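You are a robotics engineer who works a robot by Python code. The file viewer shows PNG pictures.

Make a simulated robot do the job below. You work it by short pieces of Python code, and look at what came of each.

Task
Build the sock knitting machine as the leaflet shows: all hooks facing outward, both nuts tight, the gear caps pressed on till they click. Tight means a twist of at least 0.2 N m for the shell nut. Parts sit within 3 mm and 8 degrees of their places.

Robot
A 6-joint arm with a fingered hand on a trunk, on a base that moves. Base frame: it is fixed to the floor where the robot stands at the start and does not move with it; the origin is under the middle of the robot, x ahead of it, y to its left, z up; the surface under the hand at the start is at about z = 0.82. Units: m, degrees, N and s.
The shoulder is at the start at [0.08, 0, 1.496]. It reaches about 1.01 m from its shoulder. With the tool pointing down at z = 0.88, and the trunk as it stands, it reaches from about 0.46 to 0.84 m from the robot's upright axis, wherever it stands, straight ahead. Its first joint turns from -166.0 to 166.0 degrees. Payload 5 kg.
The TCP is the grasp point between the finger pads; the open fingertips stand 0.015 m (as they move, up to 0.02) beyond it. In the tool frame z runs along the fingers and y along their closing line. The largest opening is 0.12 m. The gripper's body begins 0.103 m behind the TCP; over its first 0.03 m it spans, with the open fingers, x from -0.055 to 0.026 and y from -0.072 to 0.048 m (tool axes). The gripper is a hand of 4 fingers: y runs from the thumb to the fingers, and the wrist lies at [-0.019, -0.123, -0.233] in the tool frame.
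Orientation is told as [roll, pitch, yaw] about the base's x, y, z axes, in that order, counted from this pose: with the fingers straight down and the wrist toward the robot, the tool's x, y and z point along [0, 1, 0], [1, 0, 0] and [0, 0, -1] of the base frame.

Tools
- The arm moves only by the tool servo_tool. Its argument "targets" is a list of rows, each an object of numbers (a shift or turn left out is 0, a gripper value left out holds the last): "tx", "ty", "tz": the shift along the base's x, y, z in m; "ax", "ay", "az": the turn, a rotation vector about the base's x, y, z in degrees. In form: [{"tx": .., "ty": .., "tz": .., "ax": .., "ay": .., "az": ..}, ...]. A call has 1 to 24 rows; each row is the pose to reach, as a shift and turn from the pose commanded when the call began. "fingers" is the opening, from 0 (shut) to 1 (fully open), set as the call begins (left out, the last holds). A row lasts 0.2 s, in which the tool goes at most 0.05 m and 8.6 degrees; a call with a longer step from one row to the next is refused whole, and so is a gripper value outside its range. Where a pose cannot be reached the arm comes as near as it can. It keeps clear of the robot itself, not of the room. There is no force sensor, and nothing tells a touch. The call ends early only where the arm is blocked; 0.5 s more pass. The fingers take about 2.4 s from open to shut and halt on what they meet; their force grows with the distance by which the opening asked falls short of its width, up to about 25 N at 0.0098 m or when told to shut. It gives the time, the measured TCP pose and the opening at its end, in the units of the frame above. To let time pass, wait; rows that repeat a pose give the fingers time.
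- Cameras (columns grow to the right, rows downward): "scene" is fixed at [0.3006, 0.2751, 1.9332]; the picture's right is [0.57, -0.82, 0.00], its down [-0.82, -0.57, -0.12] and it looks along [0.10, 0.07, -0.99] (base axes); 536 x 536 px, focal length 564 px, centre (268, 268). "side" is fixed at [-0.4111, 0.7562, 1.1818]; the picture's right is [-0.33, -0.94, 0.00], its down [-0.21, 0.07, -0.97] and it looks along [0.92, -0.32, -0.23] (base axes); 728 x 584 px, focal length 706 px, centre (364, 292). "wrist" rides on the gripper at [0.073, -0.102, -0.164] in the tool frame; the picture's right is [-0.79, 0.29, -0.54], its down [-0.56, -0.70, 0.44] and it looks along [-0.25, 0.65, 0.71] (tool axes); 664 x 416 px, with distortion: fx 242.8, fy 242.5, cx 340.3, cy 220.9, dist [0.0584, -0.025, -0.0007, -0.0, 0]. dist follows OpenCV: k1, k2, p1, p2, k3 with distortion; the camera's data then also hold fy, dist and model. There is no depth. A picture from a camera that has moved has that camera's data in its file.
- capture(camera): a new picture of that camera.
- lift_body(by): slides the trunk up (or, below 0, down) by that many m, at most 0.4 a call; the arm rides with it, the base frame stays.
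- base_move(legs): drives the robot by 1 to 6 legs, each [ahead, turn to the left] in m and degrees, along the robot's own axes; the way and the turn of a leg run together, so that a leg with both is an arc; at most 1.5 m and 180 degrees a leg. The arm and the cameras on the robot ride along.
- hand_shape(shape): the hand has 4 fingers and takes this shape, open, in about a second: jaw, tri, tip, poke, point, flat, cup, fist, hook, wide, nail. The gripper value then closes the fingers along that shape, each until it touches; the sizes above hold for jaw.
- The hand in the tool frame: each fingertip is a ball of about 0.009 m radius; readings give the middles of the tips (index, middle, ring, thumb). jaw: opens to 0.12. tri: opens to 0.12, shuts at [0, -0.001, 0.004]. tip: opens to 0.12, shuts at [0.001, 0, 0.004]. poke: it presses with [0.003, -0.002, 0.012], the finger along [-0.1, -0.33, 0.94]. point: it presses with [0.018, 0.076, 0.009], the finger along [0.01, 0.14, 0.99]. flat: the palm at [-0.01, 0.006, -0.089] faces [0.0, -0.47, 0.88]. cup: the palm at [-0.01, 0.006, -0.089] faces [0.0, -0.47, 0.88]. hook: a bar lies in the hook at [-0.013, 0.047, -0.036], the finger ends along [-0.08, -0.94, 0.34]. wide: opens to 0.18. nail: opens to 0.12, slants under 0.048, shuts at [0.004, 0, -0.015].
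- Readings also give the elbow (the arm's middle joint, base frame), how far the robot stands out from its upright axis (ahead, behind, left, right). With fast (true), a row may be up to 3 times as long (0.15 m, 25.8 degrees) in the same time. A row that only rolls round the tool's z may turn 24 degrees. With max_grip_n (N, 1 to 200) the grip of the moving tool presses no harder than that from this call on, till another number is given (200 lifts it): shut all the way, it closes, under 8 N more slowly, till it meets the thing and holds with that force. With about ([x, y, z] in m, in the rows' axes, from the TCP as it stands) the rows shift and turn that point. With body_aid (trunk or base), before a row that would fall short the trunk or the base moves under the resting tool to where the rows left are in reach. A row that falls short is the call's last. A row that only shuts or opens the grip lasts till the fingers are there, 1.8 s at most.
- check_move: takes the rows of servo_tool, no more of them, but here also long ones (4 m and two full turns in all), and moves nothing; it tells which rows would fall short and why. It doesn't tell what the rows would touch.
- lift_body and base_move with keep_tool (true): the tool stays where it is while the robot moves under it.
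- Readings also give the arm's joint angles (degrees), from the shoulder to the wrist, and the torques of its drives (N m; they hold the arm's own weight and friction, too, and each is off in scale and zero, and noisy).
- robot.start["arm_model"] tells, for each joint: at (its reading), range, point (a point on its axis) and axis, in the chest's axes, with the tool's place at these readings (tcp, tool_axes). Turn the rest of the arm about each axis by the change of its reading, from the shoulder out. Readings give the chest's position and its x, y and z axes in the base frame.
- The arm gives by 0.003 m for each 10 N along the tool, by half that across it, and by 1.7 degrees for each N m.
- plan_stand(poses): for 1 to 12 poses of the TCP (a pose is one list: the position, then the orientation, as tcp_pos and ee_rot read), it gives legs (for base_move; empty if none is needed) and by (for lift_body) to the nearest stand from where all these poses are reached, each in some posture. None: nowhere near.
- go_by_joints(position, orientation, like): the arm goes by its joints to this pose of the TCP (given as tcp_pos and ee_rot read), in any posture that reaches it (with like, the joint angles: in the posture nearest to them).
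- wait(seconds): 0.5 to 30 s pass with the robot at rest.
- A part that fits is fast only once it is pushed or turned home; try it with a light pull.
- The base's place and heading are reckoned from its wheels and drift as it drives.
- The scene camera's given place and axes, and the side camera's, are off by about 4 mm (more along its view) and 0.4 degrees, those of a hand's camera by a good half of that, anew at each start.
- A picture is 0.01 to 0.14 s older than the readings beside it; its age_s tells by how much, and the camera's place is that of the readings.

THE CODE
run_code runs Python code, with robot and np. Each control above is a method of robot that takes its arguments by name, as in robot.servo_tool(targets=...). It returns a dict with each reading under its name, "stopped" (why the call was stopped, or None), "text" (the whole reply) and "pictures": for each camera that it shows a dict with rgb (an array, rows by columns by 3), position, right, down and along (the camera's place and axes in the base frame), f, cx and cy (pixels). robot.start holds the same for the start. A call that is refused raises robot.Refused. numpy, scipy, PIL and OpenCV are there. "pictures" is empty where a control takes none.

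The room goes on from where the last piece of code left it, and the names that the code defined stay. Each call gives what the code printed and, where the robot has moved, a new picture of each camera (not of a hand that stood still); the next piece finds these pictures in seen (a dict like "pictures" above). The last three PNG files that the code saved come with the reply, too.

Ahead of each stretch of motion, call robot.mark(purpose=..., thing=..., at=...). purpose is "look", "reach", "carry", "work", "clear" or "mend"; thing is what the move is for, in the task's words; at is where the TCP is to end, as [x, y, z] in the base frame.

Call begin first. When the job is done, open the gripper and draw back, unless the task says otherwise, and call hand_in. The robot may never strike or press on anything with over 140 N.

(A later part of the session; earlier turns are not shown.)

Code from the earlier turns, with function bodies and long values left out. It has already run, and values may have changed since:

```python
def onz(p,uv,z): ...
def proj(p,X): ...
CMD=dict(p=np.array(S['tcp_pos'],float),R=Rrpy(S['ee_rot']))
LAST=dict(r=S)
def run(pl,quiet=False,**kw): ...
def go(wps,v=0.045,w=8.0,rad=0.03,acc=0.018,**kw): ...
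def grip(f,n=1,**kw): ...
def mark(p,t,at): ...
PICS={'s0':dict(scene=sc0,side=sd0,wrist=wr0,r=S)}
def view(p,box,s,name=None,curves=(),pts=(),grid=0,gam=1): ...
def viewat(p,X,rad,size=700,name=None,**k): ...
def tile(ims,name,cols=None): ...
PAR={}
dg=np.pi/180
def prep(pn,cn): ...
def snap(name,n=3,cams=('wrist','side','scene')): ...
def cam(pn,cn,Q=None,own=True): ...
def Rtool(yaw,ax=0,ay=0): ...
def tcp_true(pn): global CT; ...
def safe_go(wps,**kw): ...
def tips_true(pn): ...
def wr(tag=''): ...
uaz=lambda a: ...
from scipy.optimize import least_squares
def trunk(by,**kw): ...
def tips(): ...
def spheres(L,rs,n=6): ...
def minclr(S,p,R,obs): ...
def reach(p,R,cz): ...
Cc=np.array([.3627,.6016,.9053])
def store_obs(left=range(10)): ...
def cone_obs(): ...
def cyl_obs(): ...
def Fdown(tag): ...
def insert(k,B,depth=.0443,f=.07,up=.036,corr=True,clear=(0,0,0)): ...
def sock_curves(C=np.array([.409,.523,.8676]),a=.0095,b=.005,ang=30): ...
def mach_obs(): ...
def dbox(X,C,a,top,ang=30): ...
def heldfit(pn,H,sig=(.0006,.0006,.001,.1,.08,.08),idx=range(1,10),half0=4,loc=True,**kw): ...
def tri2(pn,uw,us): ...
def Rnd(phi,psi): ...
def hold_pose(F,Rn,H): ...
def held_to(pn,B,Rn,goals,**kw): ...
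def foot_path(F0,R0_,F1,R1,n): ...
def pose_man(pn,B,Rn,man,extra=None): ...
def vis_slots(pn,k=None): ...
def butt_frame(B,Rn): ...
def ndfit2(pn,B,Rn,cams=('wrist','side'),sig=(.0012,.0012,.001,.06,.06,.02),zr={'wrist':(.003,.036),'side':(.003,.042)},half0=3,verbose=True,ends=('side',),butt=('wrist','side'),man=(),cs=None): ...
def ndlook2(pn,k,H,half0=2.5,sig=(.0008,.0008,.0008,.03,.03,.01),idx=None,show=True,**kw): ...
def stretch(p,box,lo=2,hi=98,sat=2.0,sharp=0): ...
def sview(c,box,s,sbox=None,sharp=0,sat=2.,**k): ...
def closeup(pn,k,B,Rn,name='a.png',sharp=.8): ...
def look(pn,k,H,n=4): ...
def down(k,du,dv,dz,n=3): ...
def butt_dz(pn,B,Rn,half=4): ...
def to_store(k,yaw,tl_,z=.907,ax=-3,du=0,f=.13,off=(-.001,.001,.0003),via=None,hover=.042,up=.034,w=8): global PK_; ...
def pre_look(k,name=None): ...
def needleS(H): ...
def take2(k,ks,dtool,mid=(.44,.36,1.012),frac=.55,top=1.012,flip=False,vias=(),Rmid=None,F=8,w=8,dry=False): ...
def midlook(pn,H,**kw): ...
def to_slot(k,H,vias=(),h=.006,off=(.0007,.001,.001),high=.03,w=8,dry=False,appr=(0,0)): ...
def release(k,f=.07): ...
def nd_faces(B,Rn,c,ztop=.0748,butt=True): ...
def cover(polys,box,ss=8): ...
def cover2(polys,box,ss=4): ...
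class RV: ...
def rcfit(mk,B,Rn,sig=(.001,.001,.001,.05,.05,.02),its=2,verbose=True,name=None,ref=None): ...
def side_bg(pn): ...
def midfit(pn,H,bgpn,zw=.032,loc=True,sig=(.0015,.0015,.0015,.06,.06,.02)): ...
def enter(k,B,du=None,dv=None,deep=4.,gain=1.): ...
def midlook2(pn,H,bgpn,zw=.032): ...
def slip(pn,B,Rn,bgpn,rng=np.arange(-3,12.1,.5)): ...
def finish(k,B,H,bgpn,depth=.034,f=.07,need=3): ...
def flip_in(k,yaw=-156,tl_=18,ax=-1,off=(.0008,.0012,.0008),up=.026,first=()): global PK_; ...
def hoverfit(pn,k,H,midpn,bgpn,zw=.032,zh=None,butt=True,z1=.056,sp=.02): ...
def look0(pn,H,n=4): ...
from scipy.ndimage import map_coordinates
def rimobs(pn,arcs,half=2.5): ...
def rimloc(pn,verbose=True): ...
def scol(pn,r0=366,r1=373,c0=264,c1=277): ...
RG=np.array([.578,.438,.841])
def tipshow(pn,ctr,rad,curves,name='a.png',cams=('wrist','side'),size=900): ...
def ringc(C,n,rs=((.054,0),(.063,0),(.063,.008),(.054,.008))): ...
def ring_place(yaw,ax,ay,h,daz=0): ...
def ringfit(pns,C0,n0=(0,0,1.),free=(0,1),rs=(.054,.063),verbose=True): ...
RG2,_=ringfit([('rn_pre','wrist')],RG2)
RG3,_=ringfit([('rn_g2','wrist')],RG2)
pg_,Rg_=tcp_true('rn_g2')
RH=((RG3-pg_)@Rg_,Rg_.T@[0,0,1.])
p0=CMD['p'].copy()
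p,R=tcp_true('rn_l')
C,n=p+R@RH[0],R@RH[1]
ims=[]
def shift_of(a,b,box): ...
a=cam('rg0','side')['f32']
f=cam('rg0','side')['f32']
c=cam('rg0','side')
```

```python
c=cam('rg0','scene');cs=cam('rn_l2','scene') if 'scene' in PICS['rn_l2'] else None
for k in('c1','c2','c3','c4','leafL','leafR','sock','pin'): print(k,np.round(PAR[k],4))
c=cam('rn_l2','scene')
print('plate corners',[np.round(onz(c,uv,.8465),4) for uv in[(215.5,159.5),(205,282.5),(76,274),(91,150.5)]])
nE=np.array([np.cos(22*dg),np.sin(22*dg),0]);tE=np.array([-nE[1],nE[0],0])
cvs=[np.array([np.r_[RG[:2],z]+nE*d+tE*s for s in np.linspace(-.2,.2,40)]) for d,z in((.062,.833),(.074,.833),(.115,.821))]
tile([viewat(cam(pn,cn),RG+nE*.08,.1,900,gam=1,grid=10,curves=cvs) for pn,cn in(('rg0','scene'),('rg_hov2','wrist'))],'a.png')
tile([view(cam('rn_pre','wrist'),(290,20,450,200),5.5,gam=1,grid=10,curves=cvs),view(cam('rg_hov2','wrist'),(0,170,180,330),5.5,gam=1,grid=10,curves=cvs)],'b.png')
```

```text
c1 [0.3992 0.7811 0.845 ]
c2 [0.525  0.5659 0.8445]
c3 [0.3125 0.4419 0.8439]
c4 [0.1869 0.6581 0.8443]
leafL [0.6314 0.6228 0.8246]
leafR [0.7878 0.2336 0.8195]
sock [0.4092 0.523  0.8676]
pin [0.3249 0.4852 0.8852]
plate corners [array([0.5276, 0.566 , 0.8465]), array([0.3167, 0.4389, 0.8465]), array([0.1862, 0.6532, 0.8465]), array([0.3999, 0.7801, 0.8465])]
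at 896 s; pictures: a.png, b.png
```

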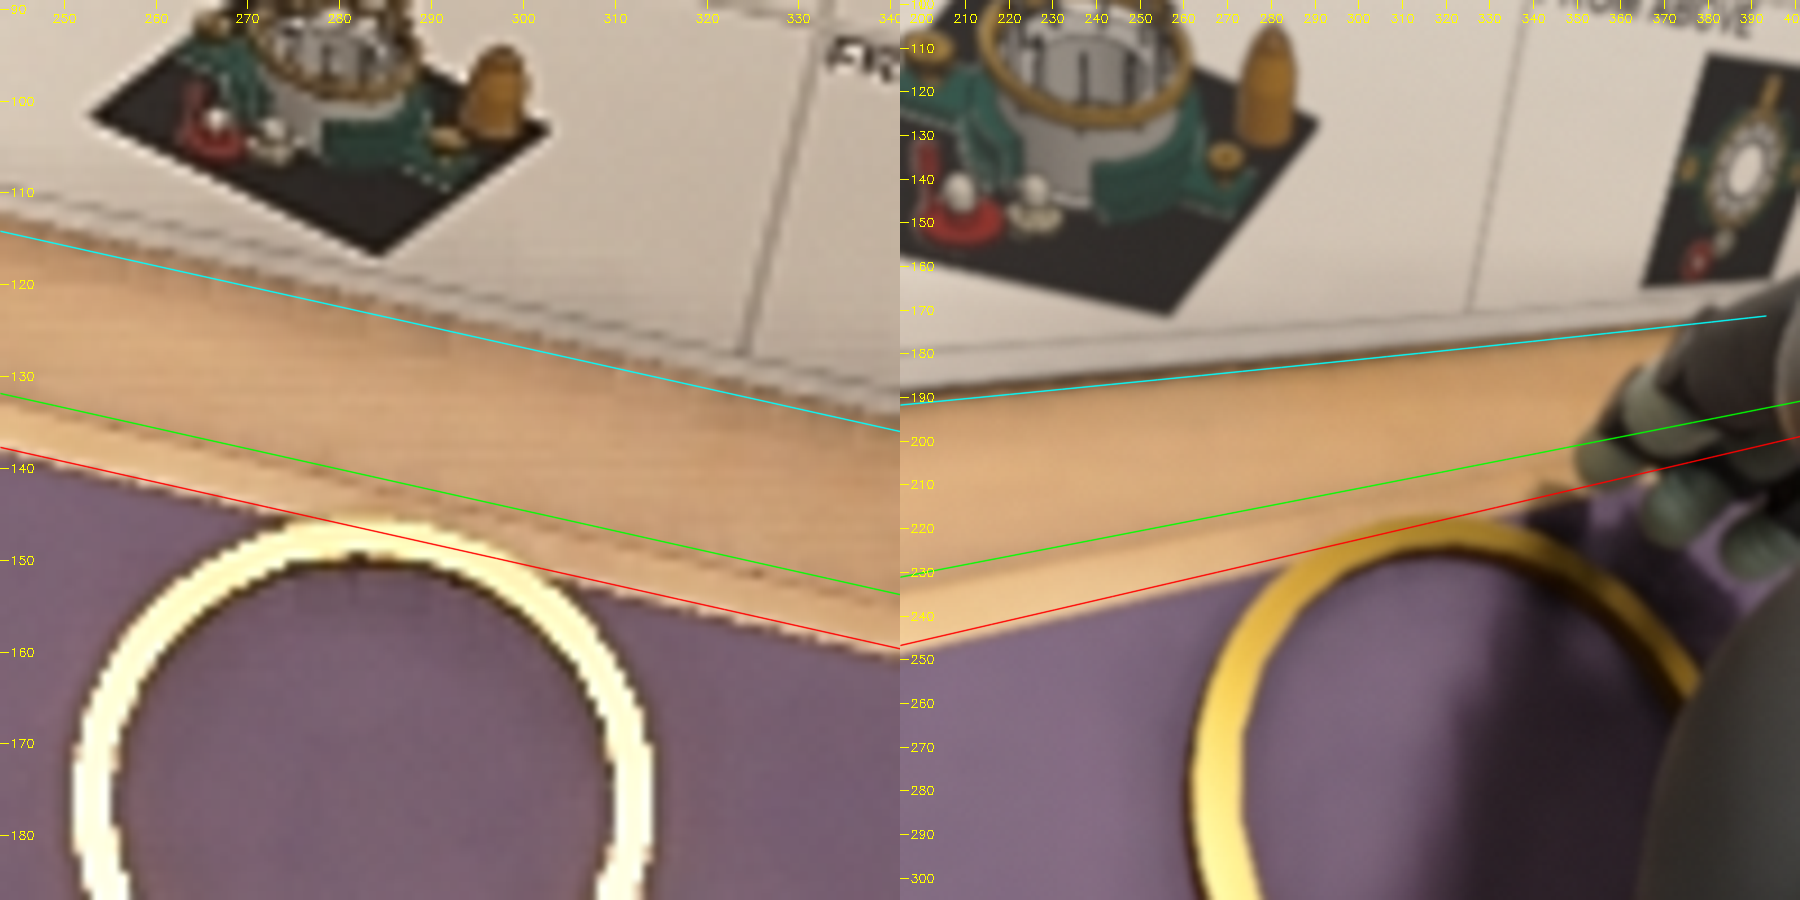

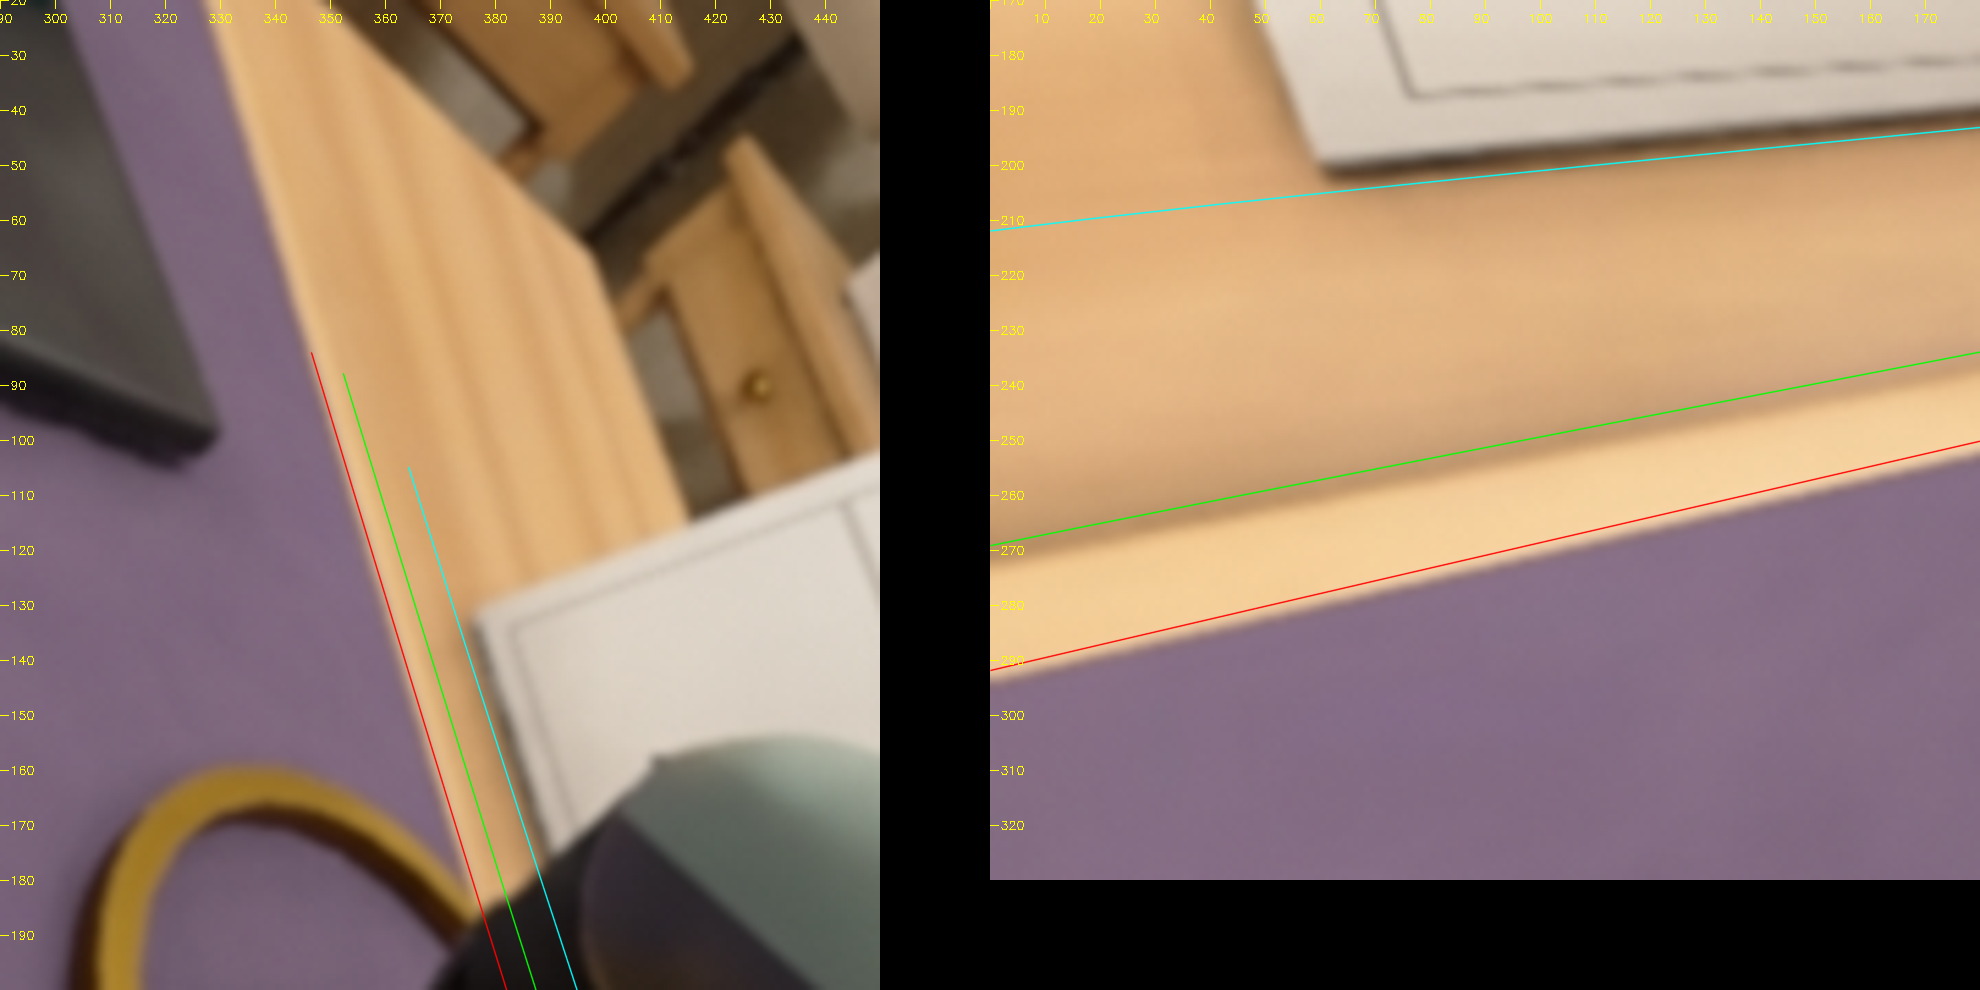

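```python
RG4=np.array([.5788,.4369,.841]);TT=np.array([0,-.071,.0015]);TC=np.array([-.004,-.0007,0])
eP=uaz(30.4);nP=uaz(120.4);cM=np.array([.4203,.5035,.8465])
def byThumb(T,yaw,ax,ay=3): R=Rtool(yaw,ax,ay);return np.array(T)-R@TT,R
def thumbFor(C,yaw,z,r=.0715): return np.r_[(C-uaz(yaw-3.2)*r)[:2],z]
C1=RG4+nE*.014;C2=cM+eP*.085-nP*.037
seq=[('land',thumbFor(RG4,28,.8435,.075),28,-.7),('edge',thumbFor(C1,28,.8430),28,3.4),('up',thumbFor(C1,28,.8425),28,-8),('mid',(thumbFor(C1,28,.8425)+thumbFor(C2,112,.8425))/2,75,-8.5),('lean',thumbFor(C2,112,.8425),112,-8.5)]
def wideS(g=.142):
    h=g/2*1e3;L=[([(x,h-1,z),(x,h+9,-16),(x,h+8,-45),(x,45,-88)],[8.3,9,10.5,11]) for x,z in((7.5,3.5),(-14,4),(-36,0))]+[([(0,-h,1.5),(0,-h-4,-25),(2,-h+10,-62),(3,-33,-100)],[10.3,11.5,14,20])]
    return np.vstack([spheres(np.array(a)*1e-3,np.array(r)*1e-3) for a,r in L]+[[[.076,-.110,-.172,.02]]])
ob={**cyl_obs(),**mach_obs(),**store_obs(set())}
for nm,T,yw,ax_ in seq:
    p,R=byThumb(T,yw,ax_);S=wideS(.15);W=p+S[:,:3]@R.T;leaf=(.118+.3*(W[:,2]-.821)-(W-RG)@nE-S[:,3]).min()
    print(nm,np.round(p,4),[np.round(reach(p,R,cz)[::2],2).tolist() for cz in(1.558,1.46,1.42,1.39)],minclr(S,p,R,ob),'leaf',round(leaf*1e3),'finger z',np.round(((p+np.array([(7.5,69,3.5),(-14,69,4),(-36,65,1)])@R.T*1e-3)[:,2]-.833)*1e3,1))
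for p,R in[(C2+[0,0,.0],Rtool(33,-1,10)),(Cc+[0,0,.02],Rtool(12,0,0)),(Cc+[0,0,.08],Rtool(12,0,0)),(Cc+[0,0,.08],Rtool(48,0,0)),(np.array([.4194,.129,.88]),Rtool(22,0,0)),(np.array([.4194,.129,.98]),Rtool(22,0,0)),(np.array([.325,.485,.95]),Rtool(30,0,0))]: print(np.round(p,3),[np.round(reach(p,R,cz)[::2],2).tolist() for cz in(1.558,1.46,1.42,1.39)])
print(np.round(PAR['c1'],3), 'leaflet lean', [np.round(tri2('rn_hov',uw,us),3) if False else None for uw,us in[]])
```

```text
land [0.5734 0.4387 0.8459] [[54.97, 0.7], [55.93, 0.63], [49.44, 0.61], [44.73, 0.59]] ('h7', 121) leaf 38 finger z [10.6  9.  10.8]
edge [0.5895 0.4455 0.8403] [[44.63, 0.72], [54.27, 0.66], [47.66, 0.63], [42.93, 0.62]] ('h8', 125) leaf 16 finger z [ 0.1 -1.5  0.6]
up [0.5889 0.4448 0.8539] [[55.4, 0.69], [63.77, 0.63], [57.3, 0.6], [52.58, 0.59]] ('h7', 119) leaf 29 finger z [27.4 25.8 27. ]
mid [0.5496 0.4971 0.8545] [[26.79, 0.74], [43.86, 0.68], [38.63, 0.66], [34.91, 0.65]] ('nutF', 116) leaf 53 finger z [28.6 27.  28.2]
lean [0.5095 0.5119 0.8545] [[-99.0, 0.79], [27.9, 0.74], [21.05, 0.72], [16.95, 0.7]] ('shell', 34) leaf 122 finger z [28.6 27.  28.2]
[0.512 0.515 0.846] [[59.45, 0.68], [54.95, 0.62], [48.6, 0.59], [43.95, 0.58]]
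[0.363 0.602 0.925] [[45.51, 0.59], [30.88, 0.52], [24.94, 0.5], [20.49, 0.49]]
[0.363 0.602 0.985] [[36.53, 0.55], [21.97, 0.49], [16.05, 0.47], [11.64, 0.46]]
[0.363 0.602 0.985] [[44.97, 0.54], [28.86, 0.48], [22.27, 0.46], [17.33, 0.45]]
[0.419 0.129 0.88 ] [[48.93, 0.57], [34.31, 0.49], [28.17, 0.46], [23.48, 0.45]]
[0.419 0.129 0.98 ] [[34.01, 0.49], [18.7, 0.43], [12.21, 0.41], [7.27, 0.39]]
[0.325 0.485 0.95 ] [[34.34, 0.48], [20.58, 0.41], [15.86, 0.39], [12.68, 0.37]]
[0.399 0.781 0.845] leaflet lean []
at 896 s; pictures: none, as the robot has not moved
```

```python
pL,RL=byThumb(thumbFor(RG4,28,.8435,.0755),28,-.7)
mark('mend','brass ring',pL)
safe_go([(CMD['p']+[.002,.012,.02],Rtool(60,-2,-7)),(pL+[0,.001,.022],RL,.02)],rad=.015)
trunk(-.128,keep_tool=True)
LAST['r']=robot.hand_shape(shape='wide')
go([(CMD['p']+[0,0,-.015],None,.004)],fingers=.73,max_grip_n=20)
def rstate(pn,C0,n0=(0,0,1.),free=(0,1),show_=True,cams=('wrist',),rad=.095):
    snap(pn,3);prep(pn,'wrist');C,n=ringfit([(pn,cn) for cn in cams],C0,n0,free);T=tips_true(pn);d=T-C;h=d@n
    print(np.round(C,4),'tilt',np.round(n[:2]/dg,1),'tips r',np.round(np.linalg.norm(d-h[:,None]*n,axis=1)*1e3,1),'over underside',np.round(h*1e3+8,1),'z',np.round((T[:,2]-.833)*1e3,1),'beyond edge',np.round(((T-RG)@nE-.072)*1e3,1)[:3])
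    if show_: tipshow(pn,C,rad,ringc(C,n)[:3])
    wr();return C,n
C,n=rstate('re_hov',RG4)
```

```text
t 898.4 tcp [0.5732, 0.4377, 0.8662] [3.1, -0.3, 27.6] err mm [ 0.2 -1.8 -1.7] deg [-0.1   0.4  -0.38] w 0.0 stop None
   q [0.9, 19.1, 0.0, 62.4, 12.9, -45.6, -16.1] tq [0.26, 19.99, 1.16, 10.15, 0.51, 1.18, 0.15] chest [-0.0799, 0.1867, 1.5575]
t 900.9 tcp [0.5713, 0.4372, 0.8667] [3.1, -0.3, 27.6] err mm [-1.7 -2.3 -1.2] deg [-0.1   0.4  -0.38] w 0.0 stop None
   q [0.9, 17.7, 0.0, 86.1, 10.0, -67.4, -10.9] tq [-0.06, 20.48, 0.71, 11.37, 0.48, 1.19, 0.16] chest [-0.0793, 0.1866, 1.4308]
t 903.2 tcp [0.5726, 0.4386, 0.8523] [3.1, -0.3, 27.6] err mm [-0.4 -0.9 -0.6] deg [-0.1   0.4  -0.38] w 0.1334 stop None
   q [0.9, 17.5, 0.0, 83.8, 10.2, -65.1, -11.4] tq [-0.17, 19.16, 0.93, 11.36, 0.35, 1.27, 0.2] chest [-0.0793, 0.1866, 1.4308]
ring 36 [0.42 0.77 0.   0.   0.  ] wider -0.36 med 0.06
[0.5792 0.4377 0.841 ] tilt [0. 0.] tips r [68.9 69.2 75.7 84.3] over underside [18.7 16.5 20.7 20. ] z [18.7 16.5 20.7 20. ] beyond edge [-4.6 -1.8  0.6]
 t 903.2 yaw 28 F [-0.4  0.2  0.2] Tz -0.06 w 0.1334 [[7.7, 74.0, 1.5], [-0.4, -78.1, -1.8]] err [-0.6 -0.7  0.5]
at 903 s; pictures: scene, wrist, side, a.png
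```

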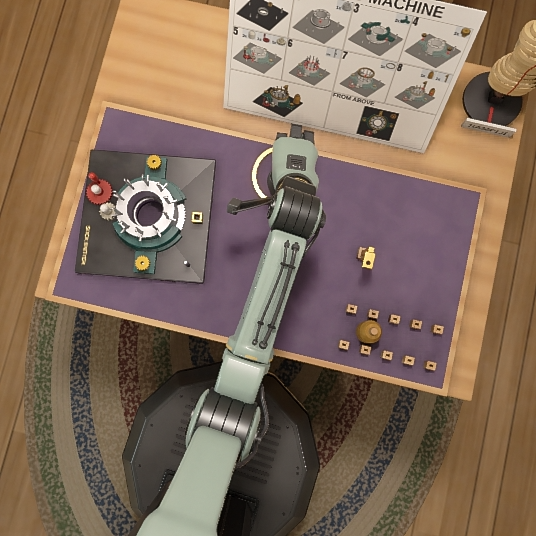

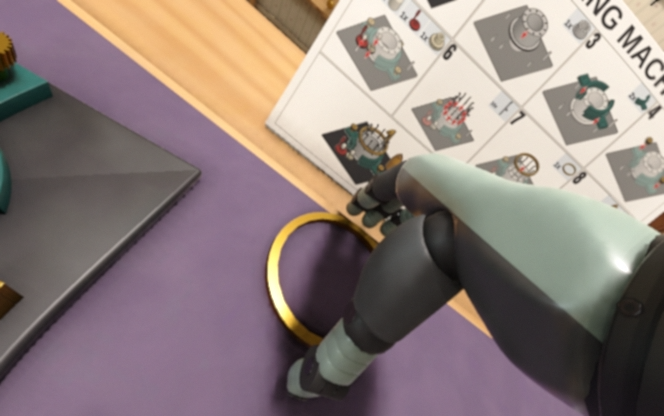

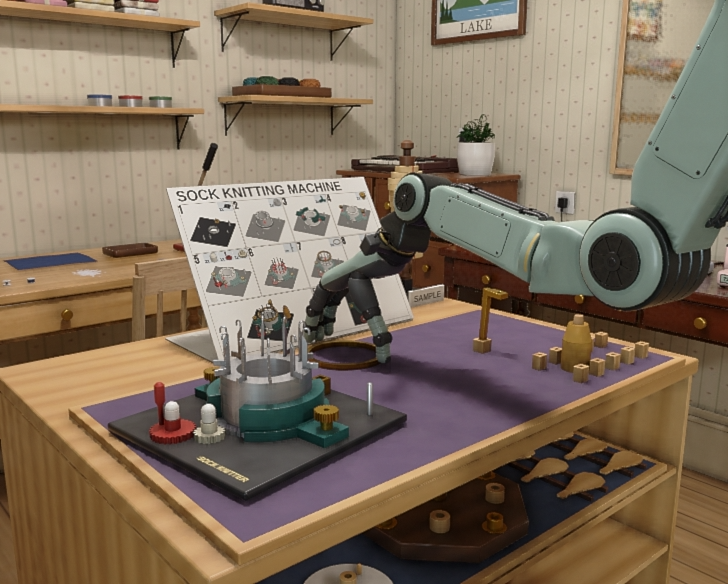

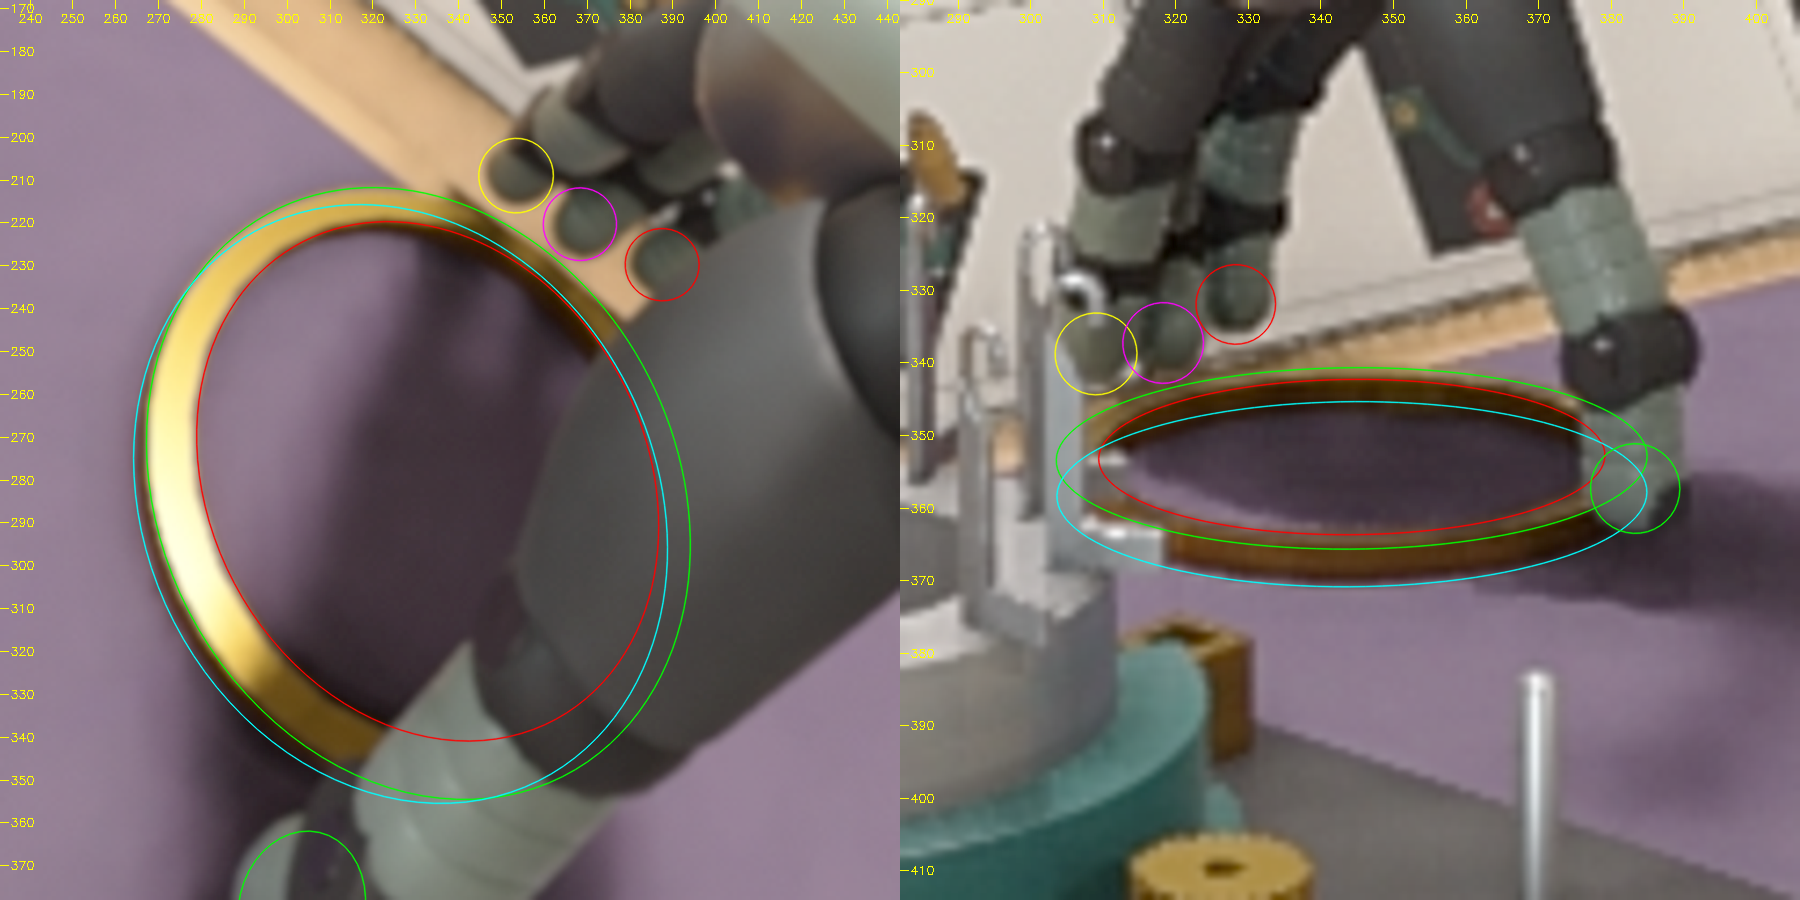

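```python
T0=CMD['p']+CMD['R']@[0,-.078,-.0018];y_=uaz(28)
def thumbAt(T,yaw,ax,ay=3,tt=(0,-.078,-.0018)): R=Rtool(yaw,ax,ay);return np.array(T)-R@np.array(tt),R
wps=[thumbAt(T0+y_*.008+[0,0,-.0055],28,-.7)+(.006,),thumbAt(T0+y_*.014+[0,0,-.0075],28,1.)+(.005,),thumbAt(T0+y_*.020+[0,0,-.0077],28,2.4)+(.005,)]
go(wps,rad=.003,w=2,quiet=True)
C,n=rstate('re_pre',C+y_*.008)
```

```text
ring 32 [-2.58 -3.69  0.    0.    0.  ] wider -0.26 med 0.08
[0.5837 0.4377 0.841 ] tilt [0. 0.] tips r [82.8 83.  88.6 69.9] over underside [ 3.4  1.3  5.6 14.5] z [ 3.4  1.3  5.6 14.5] beyond edge [13.5 16.2 18.8]
 t 904.7 yaw 28 F [-0.1  4.1  2. ] Tz 0.03 w 0.1308 [[7.7, 74.0, 1.5], [-0.4, -78.1, -1.8]] err [-1.1 -3.8  0.4]
at 905 s; pictures: scene, wrist, side, a.png
```

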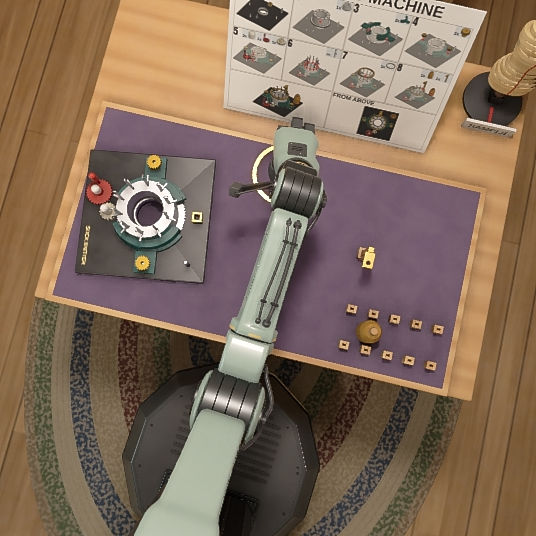

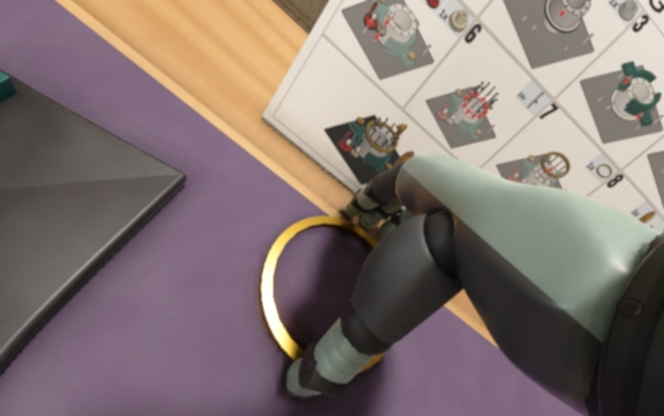

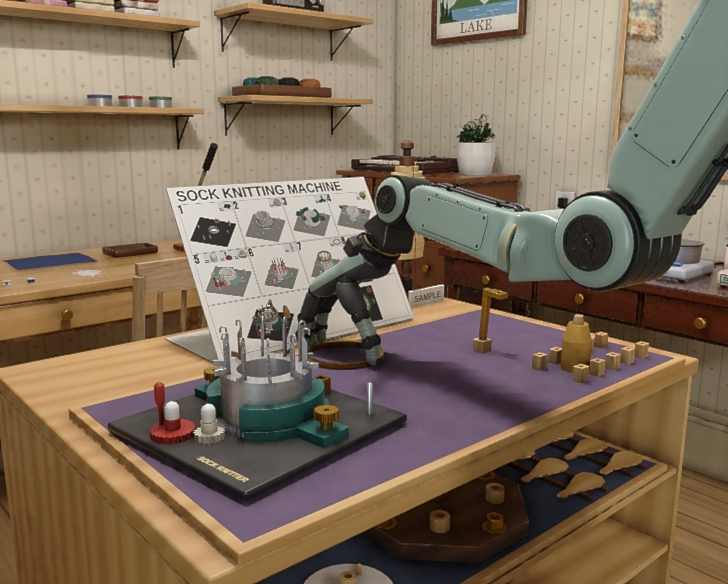

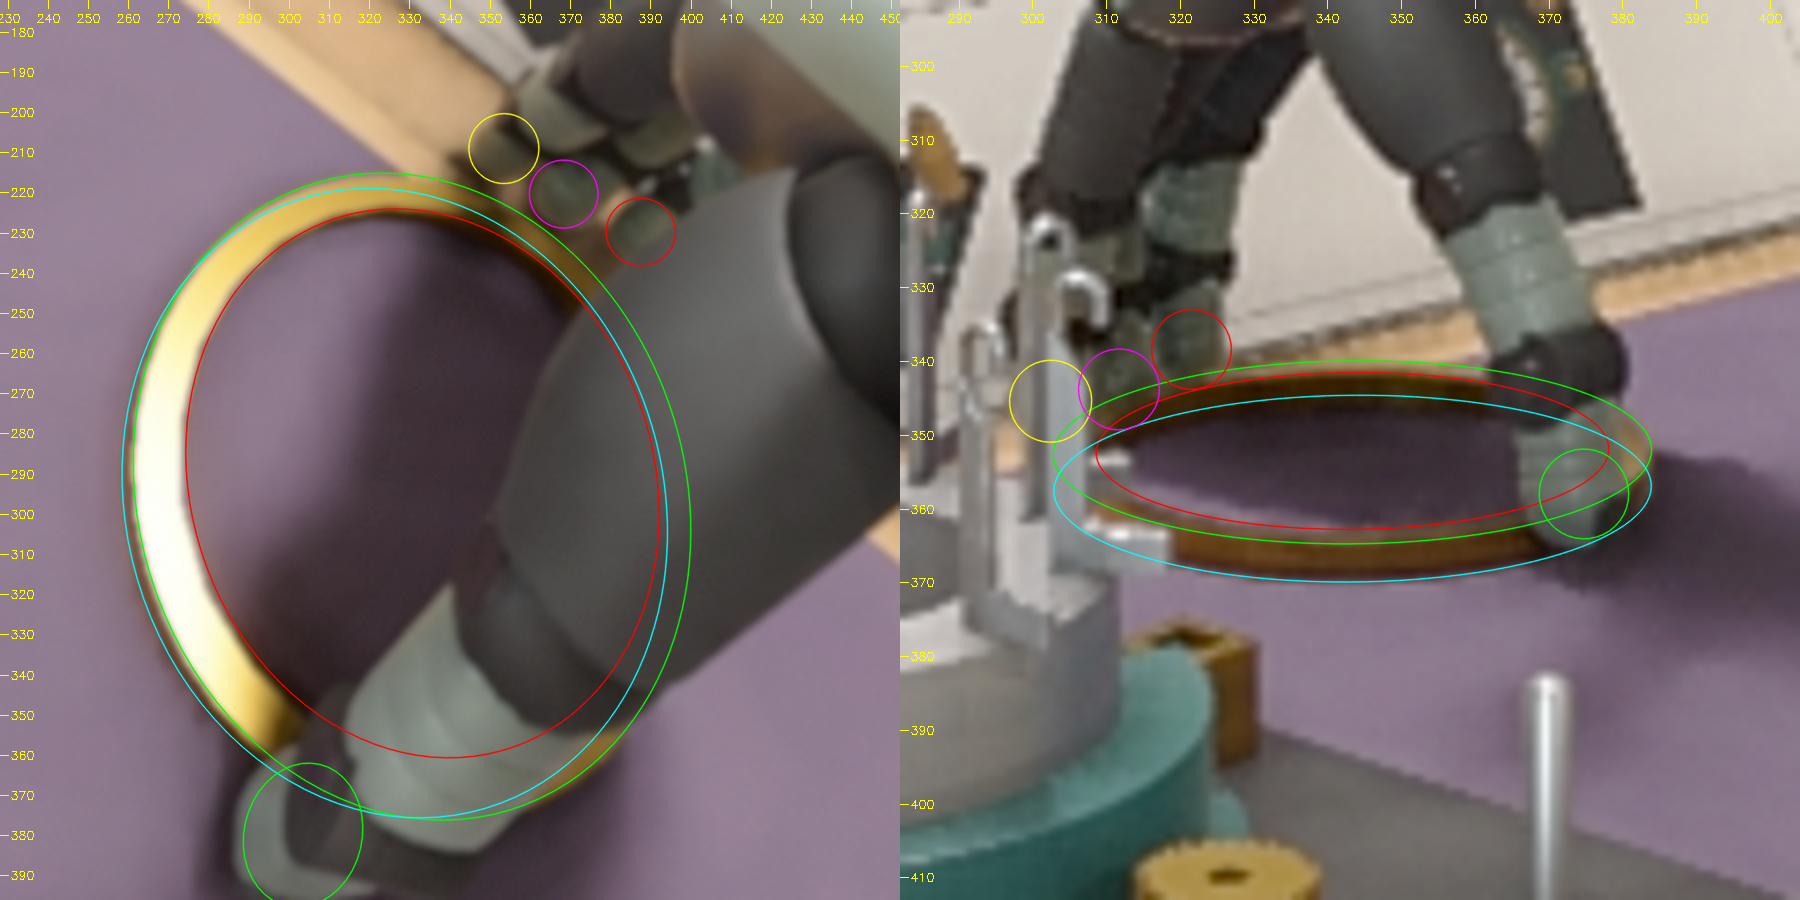

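```python
T1=CMD['p']+CMD['R']@[0,-.078,-.0018]
go([thumbAt(T1+y_*.0035+[0,0,-.0022],28,1.7)+(.002,)],w=2,quiet=True)
C,n=rstate('re_pre2',C+y_*.005)
```

```text
ring 30 [6.69 3.43 0.   0.   0.  ] wider -0.38 med 0.11
[0.5948 0.4435 0.841 ] tilt [0. 0.] tips r [75.  74.8 80.7 79. ] over underside [ 2.8  0.7  4.9 12.1] z [ 2.8  0.7  4.9 12.1] beyond edge [17.9 20.5 23. ]
 t 905.6 yaw 28 F [-0.1  7.   6. ] Tz 0.08 w 0.1305 [[7.7, 74.0, 1.5], [-0.2, -78.9, -2.3]] err [-0.8 -2.9 -0.9]
at 906 s; pictures: scene, wrist, side, a.png
```

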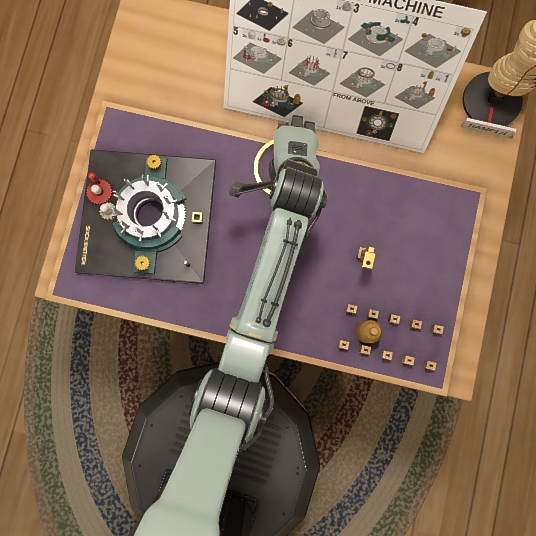

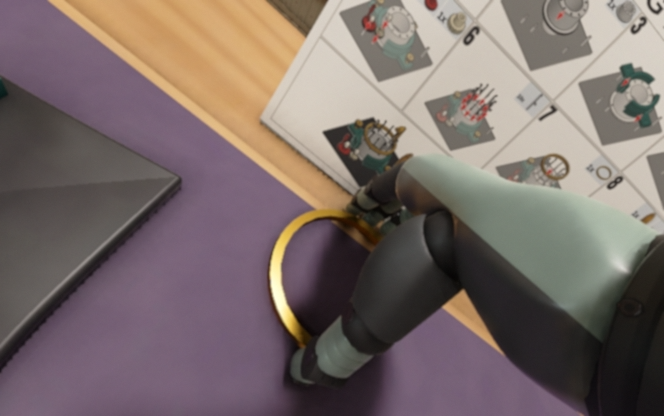

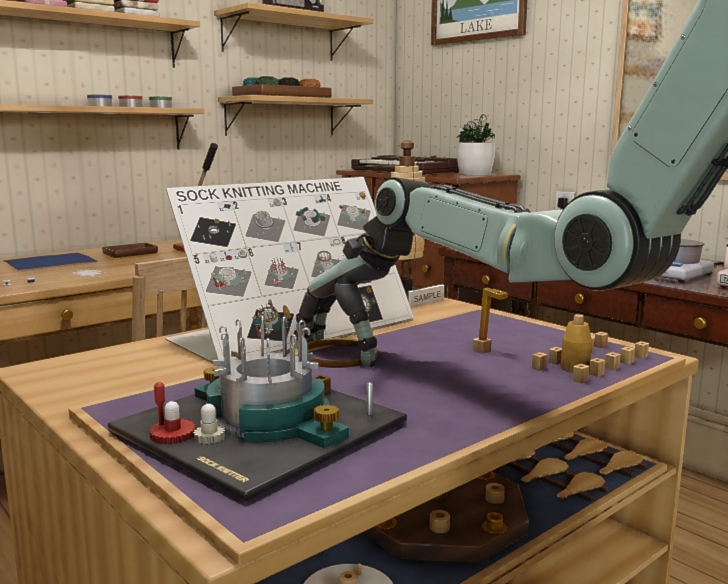

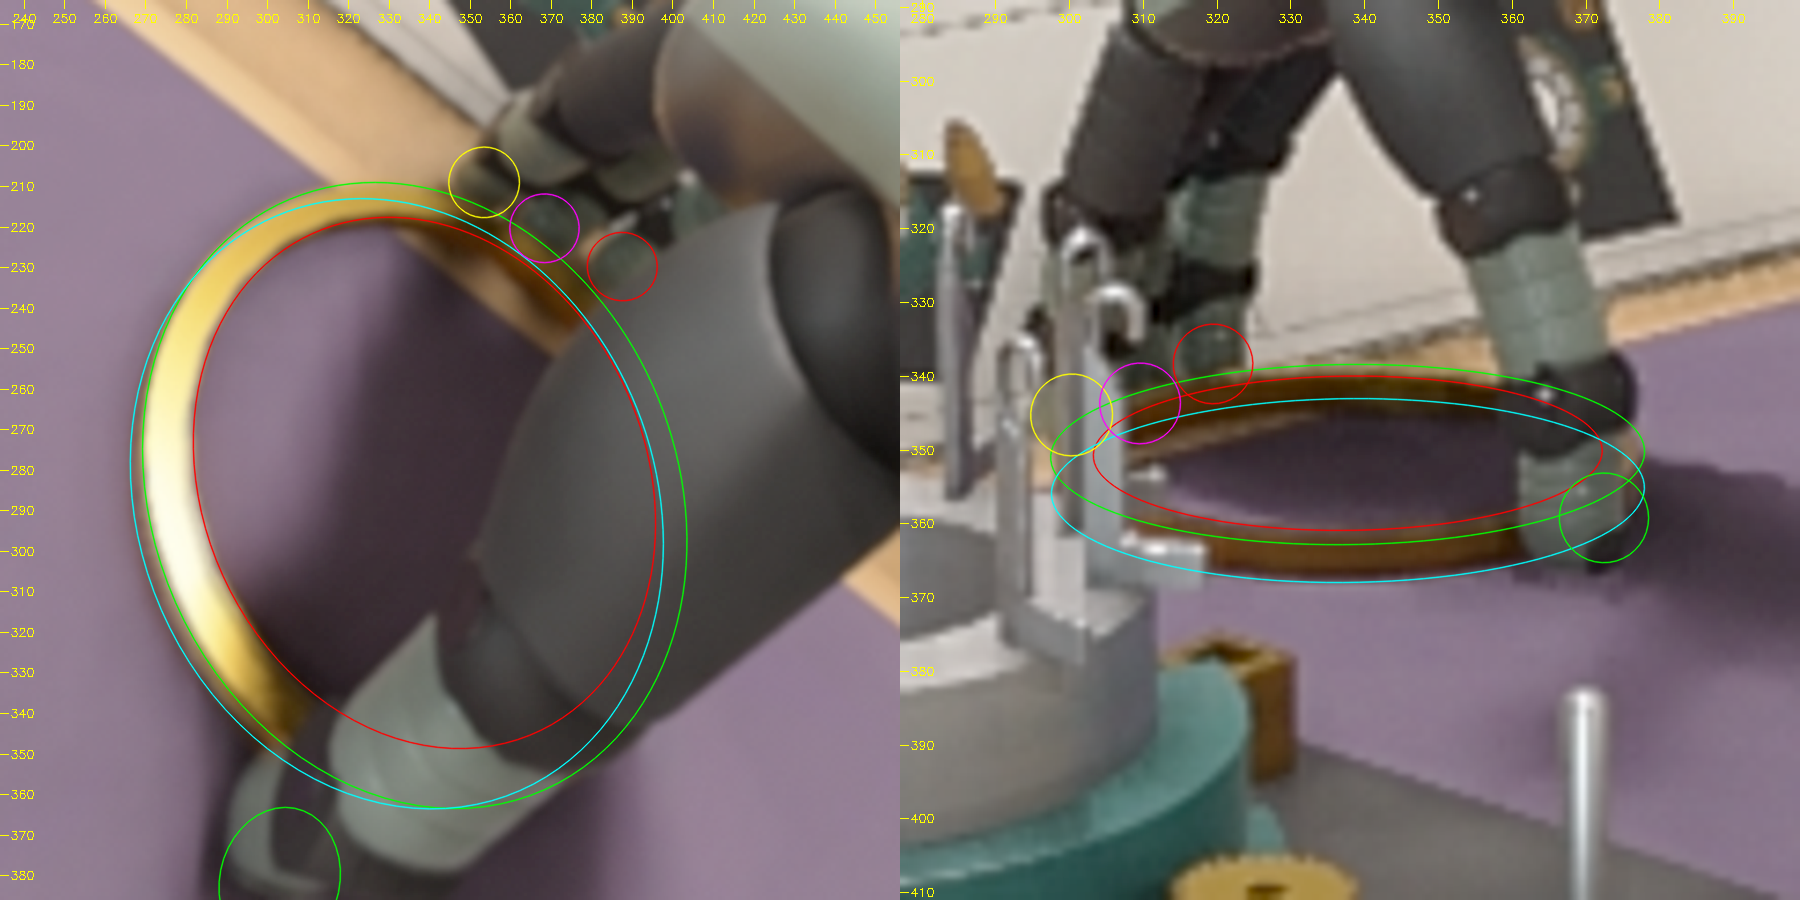

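```python
grip(.58,2,max_grip_n=6,quiet=True)
print(LAST['r']['time_s'],LAST['r']['grip_width'],np.round(np.array(LAST['r']['fingertips'])*1e3,1).tolist())
C,n=rstate('re_g',C)
```

```text
907.8 0.1097 [[8.0, 67.2, 4.8], [-14.2, 67.1, 4.9], [-35.4, 62.9, -0.6], [0.1, -72.7, 0.9]]
ring 28 [-1.22 -0.71  0.    0.    0.  ] wider -0.37 med 0.05
[0.5936 0.4428 0.841 ] tilt [0. 0.] tips r [69.4 68.4 70.5 71.8] over underside [-0.3 -1.6  2.9  8.8] z [-0.3 -1.6  2.9  8.8] beyond edge [10.6 12.6 10.7]
 t 907.8 yaw 28 F [-0.7  3.1  2.8] Tz 0.09 w 0.1097 [[8.0, 67.2, 4.8], [0.1, -72.7, 0.9]] err [-1.  -2.4  1.1]
at 908 s; pictures: scene, wrist, side, a.png
```

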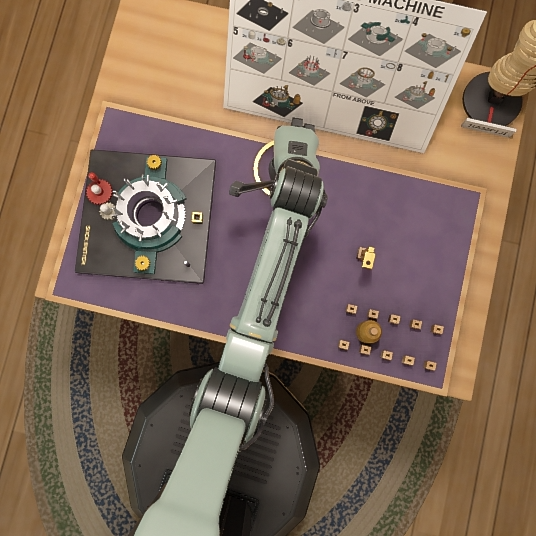

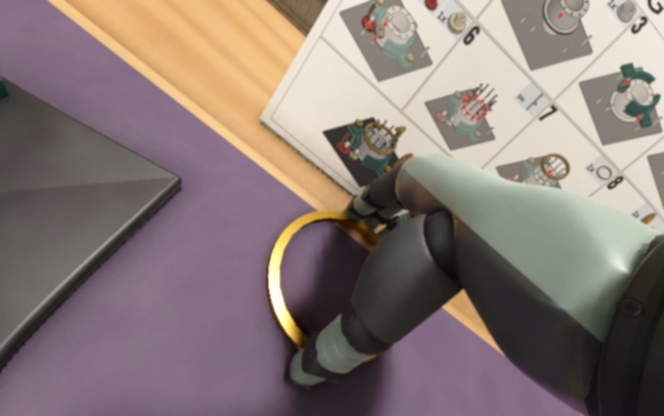

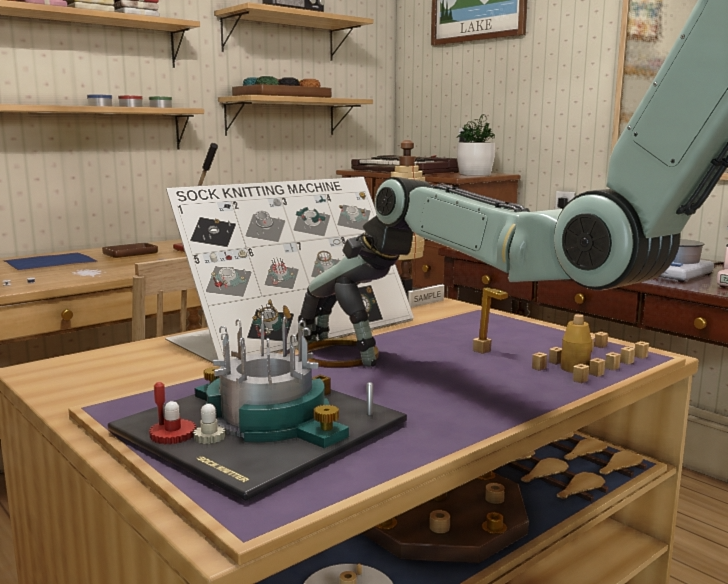

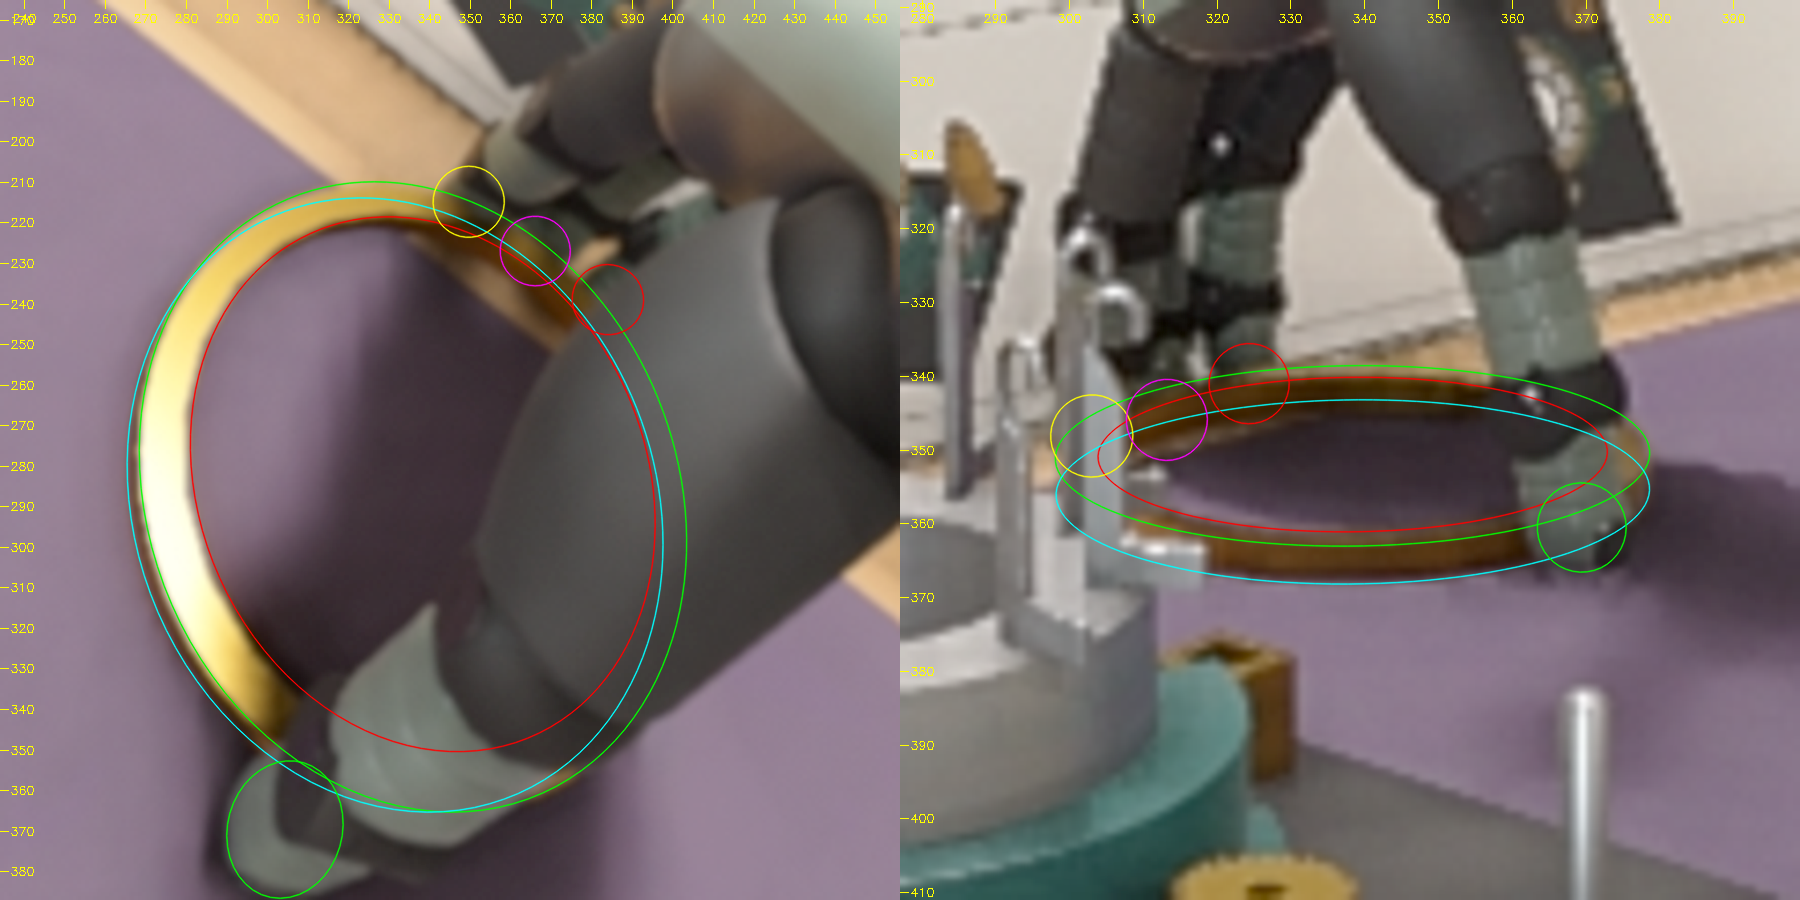

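```python
pg_,Rg_=tcp_true('re_g');RH=((C-pg_)@Rg_,Rg_.T@[0,0,1.]);tt=(0,-.072,.001)
T2=CMD['p']+CMD['R']@np.array(tt)
mark('mend','brass ring',C2+[0,0,.008])
run([thumbAt(T2,28,a,tt=tt) for a in(0.7,-1.2,-3.5,-6,-8.2,-9.3)],quiet=True)
print(LAST['r']['time_s'],LAST['r']['grip_width'],np.round(np.array(LAST['r']['fingertips'])*1e3,1).tolist())
snap('re_up',1);prep('re_up','wrist');p,R=tcp_true('re_up');C,n=rstate('re_up',p+R@RH[0]-[0,0,.001],R@RH[1],free=(0,1,2,3,4),cams=('wrist','side'))
```

```text
909.5 0.113 [[6.5, 67.9, 3.9], [-13.8, 68.0, 4.4], [-35.4, 62.9, -0.6], [-0.7, -70.9, 1.1]]
ring 52 [-1.04 -0.39  0.94  0.35  0.88] wider -0.17 med 0.12
[0.5915 0.4418 0.8535] tilt [-8.8 -5.6] tips r [70.9 70.5 71.7 68.9] over underside [ 0.9 -0.4  3.9  7.5] z [26.4 24.8 27.8  7.6] beyond edge [10.5 12.7  9.2]
 t 909.5 yaw 27 F [0.  1.  1.2] Tz -0.18 w 0.113 [[6.5, 67.9, 3.9], [-0.7, -70.9, 1.1]] err [-0.4 -0.3 -0.2]
at 909 s; pictures: scene, wrist, side, a.png
```

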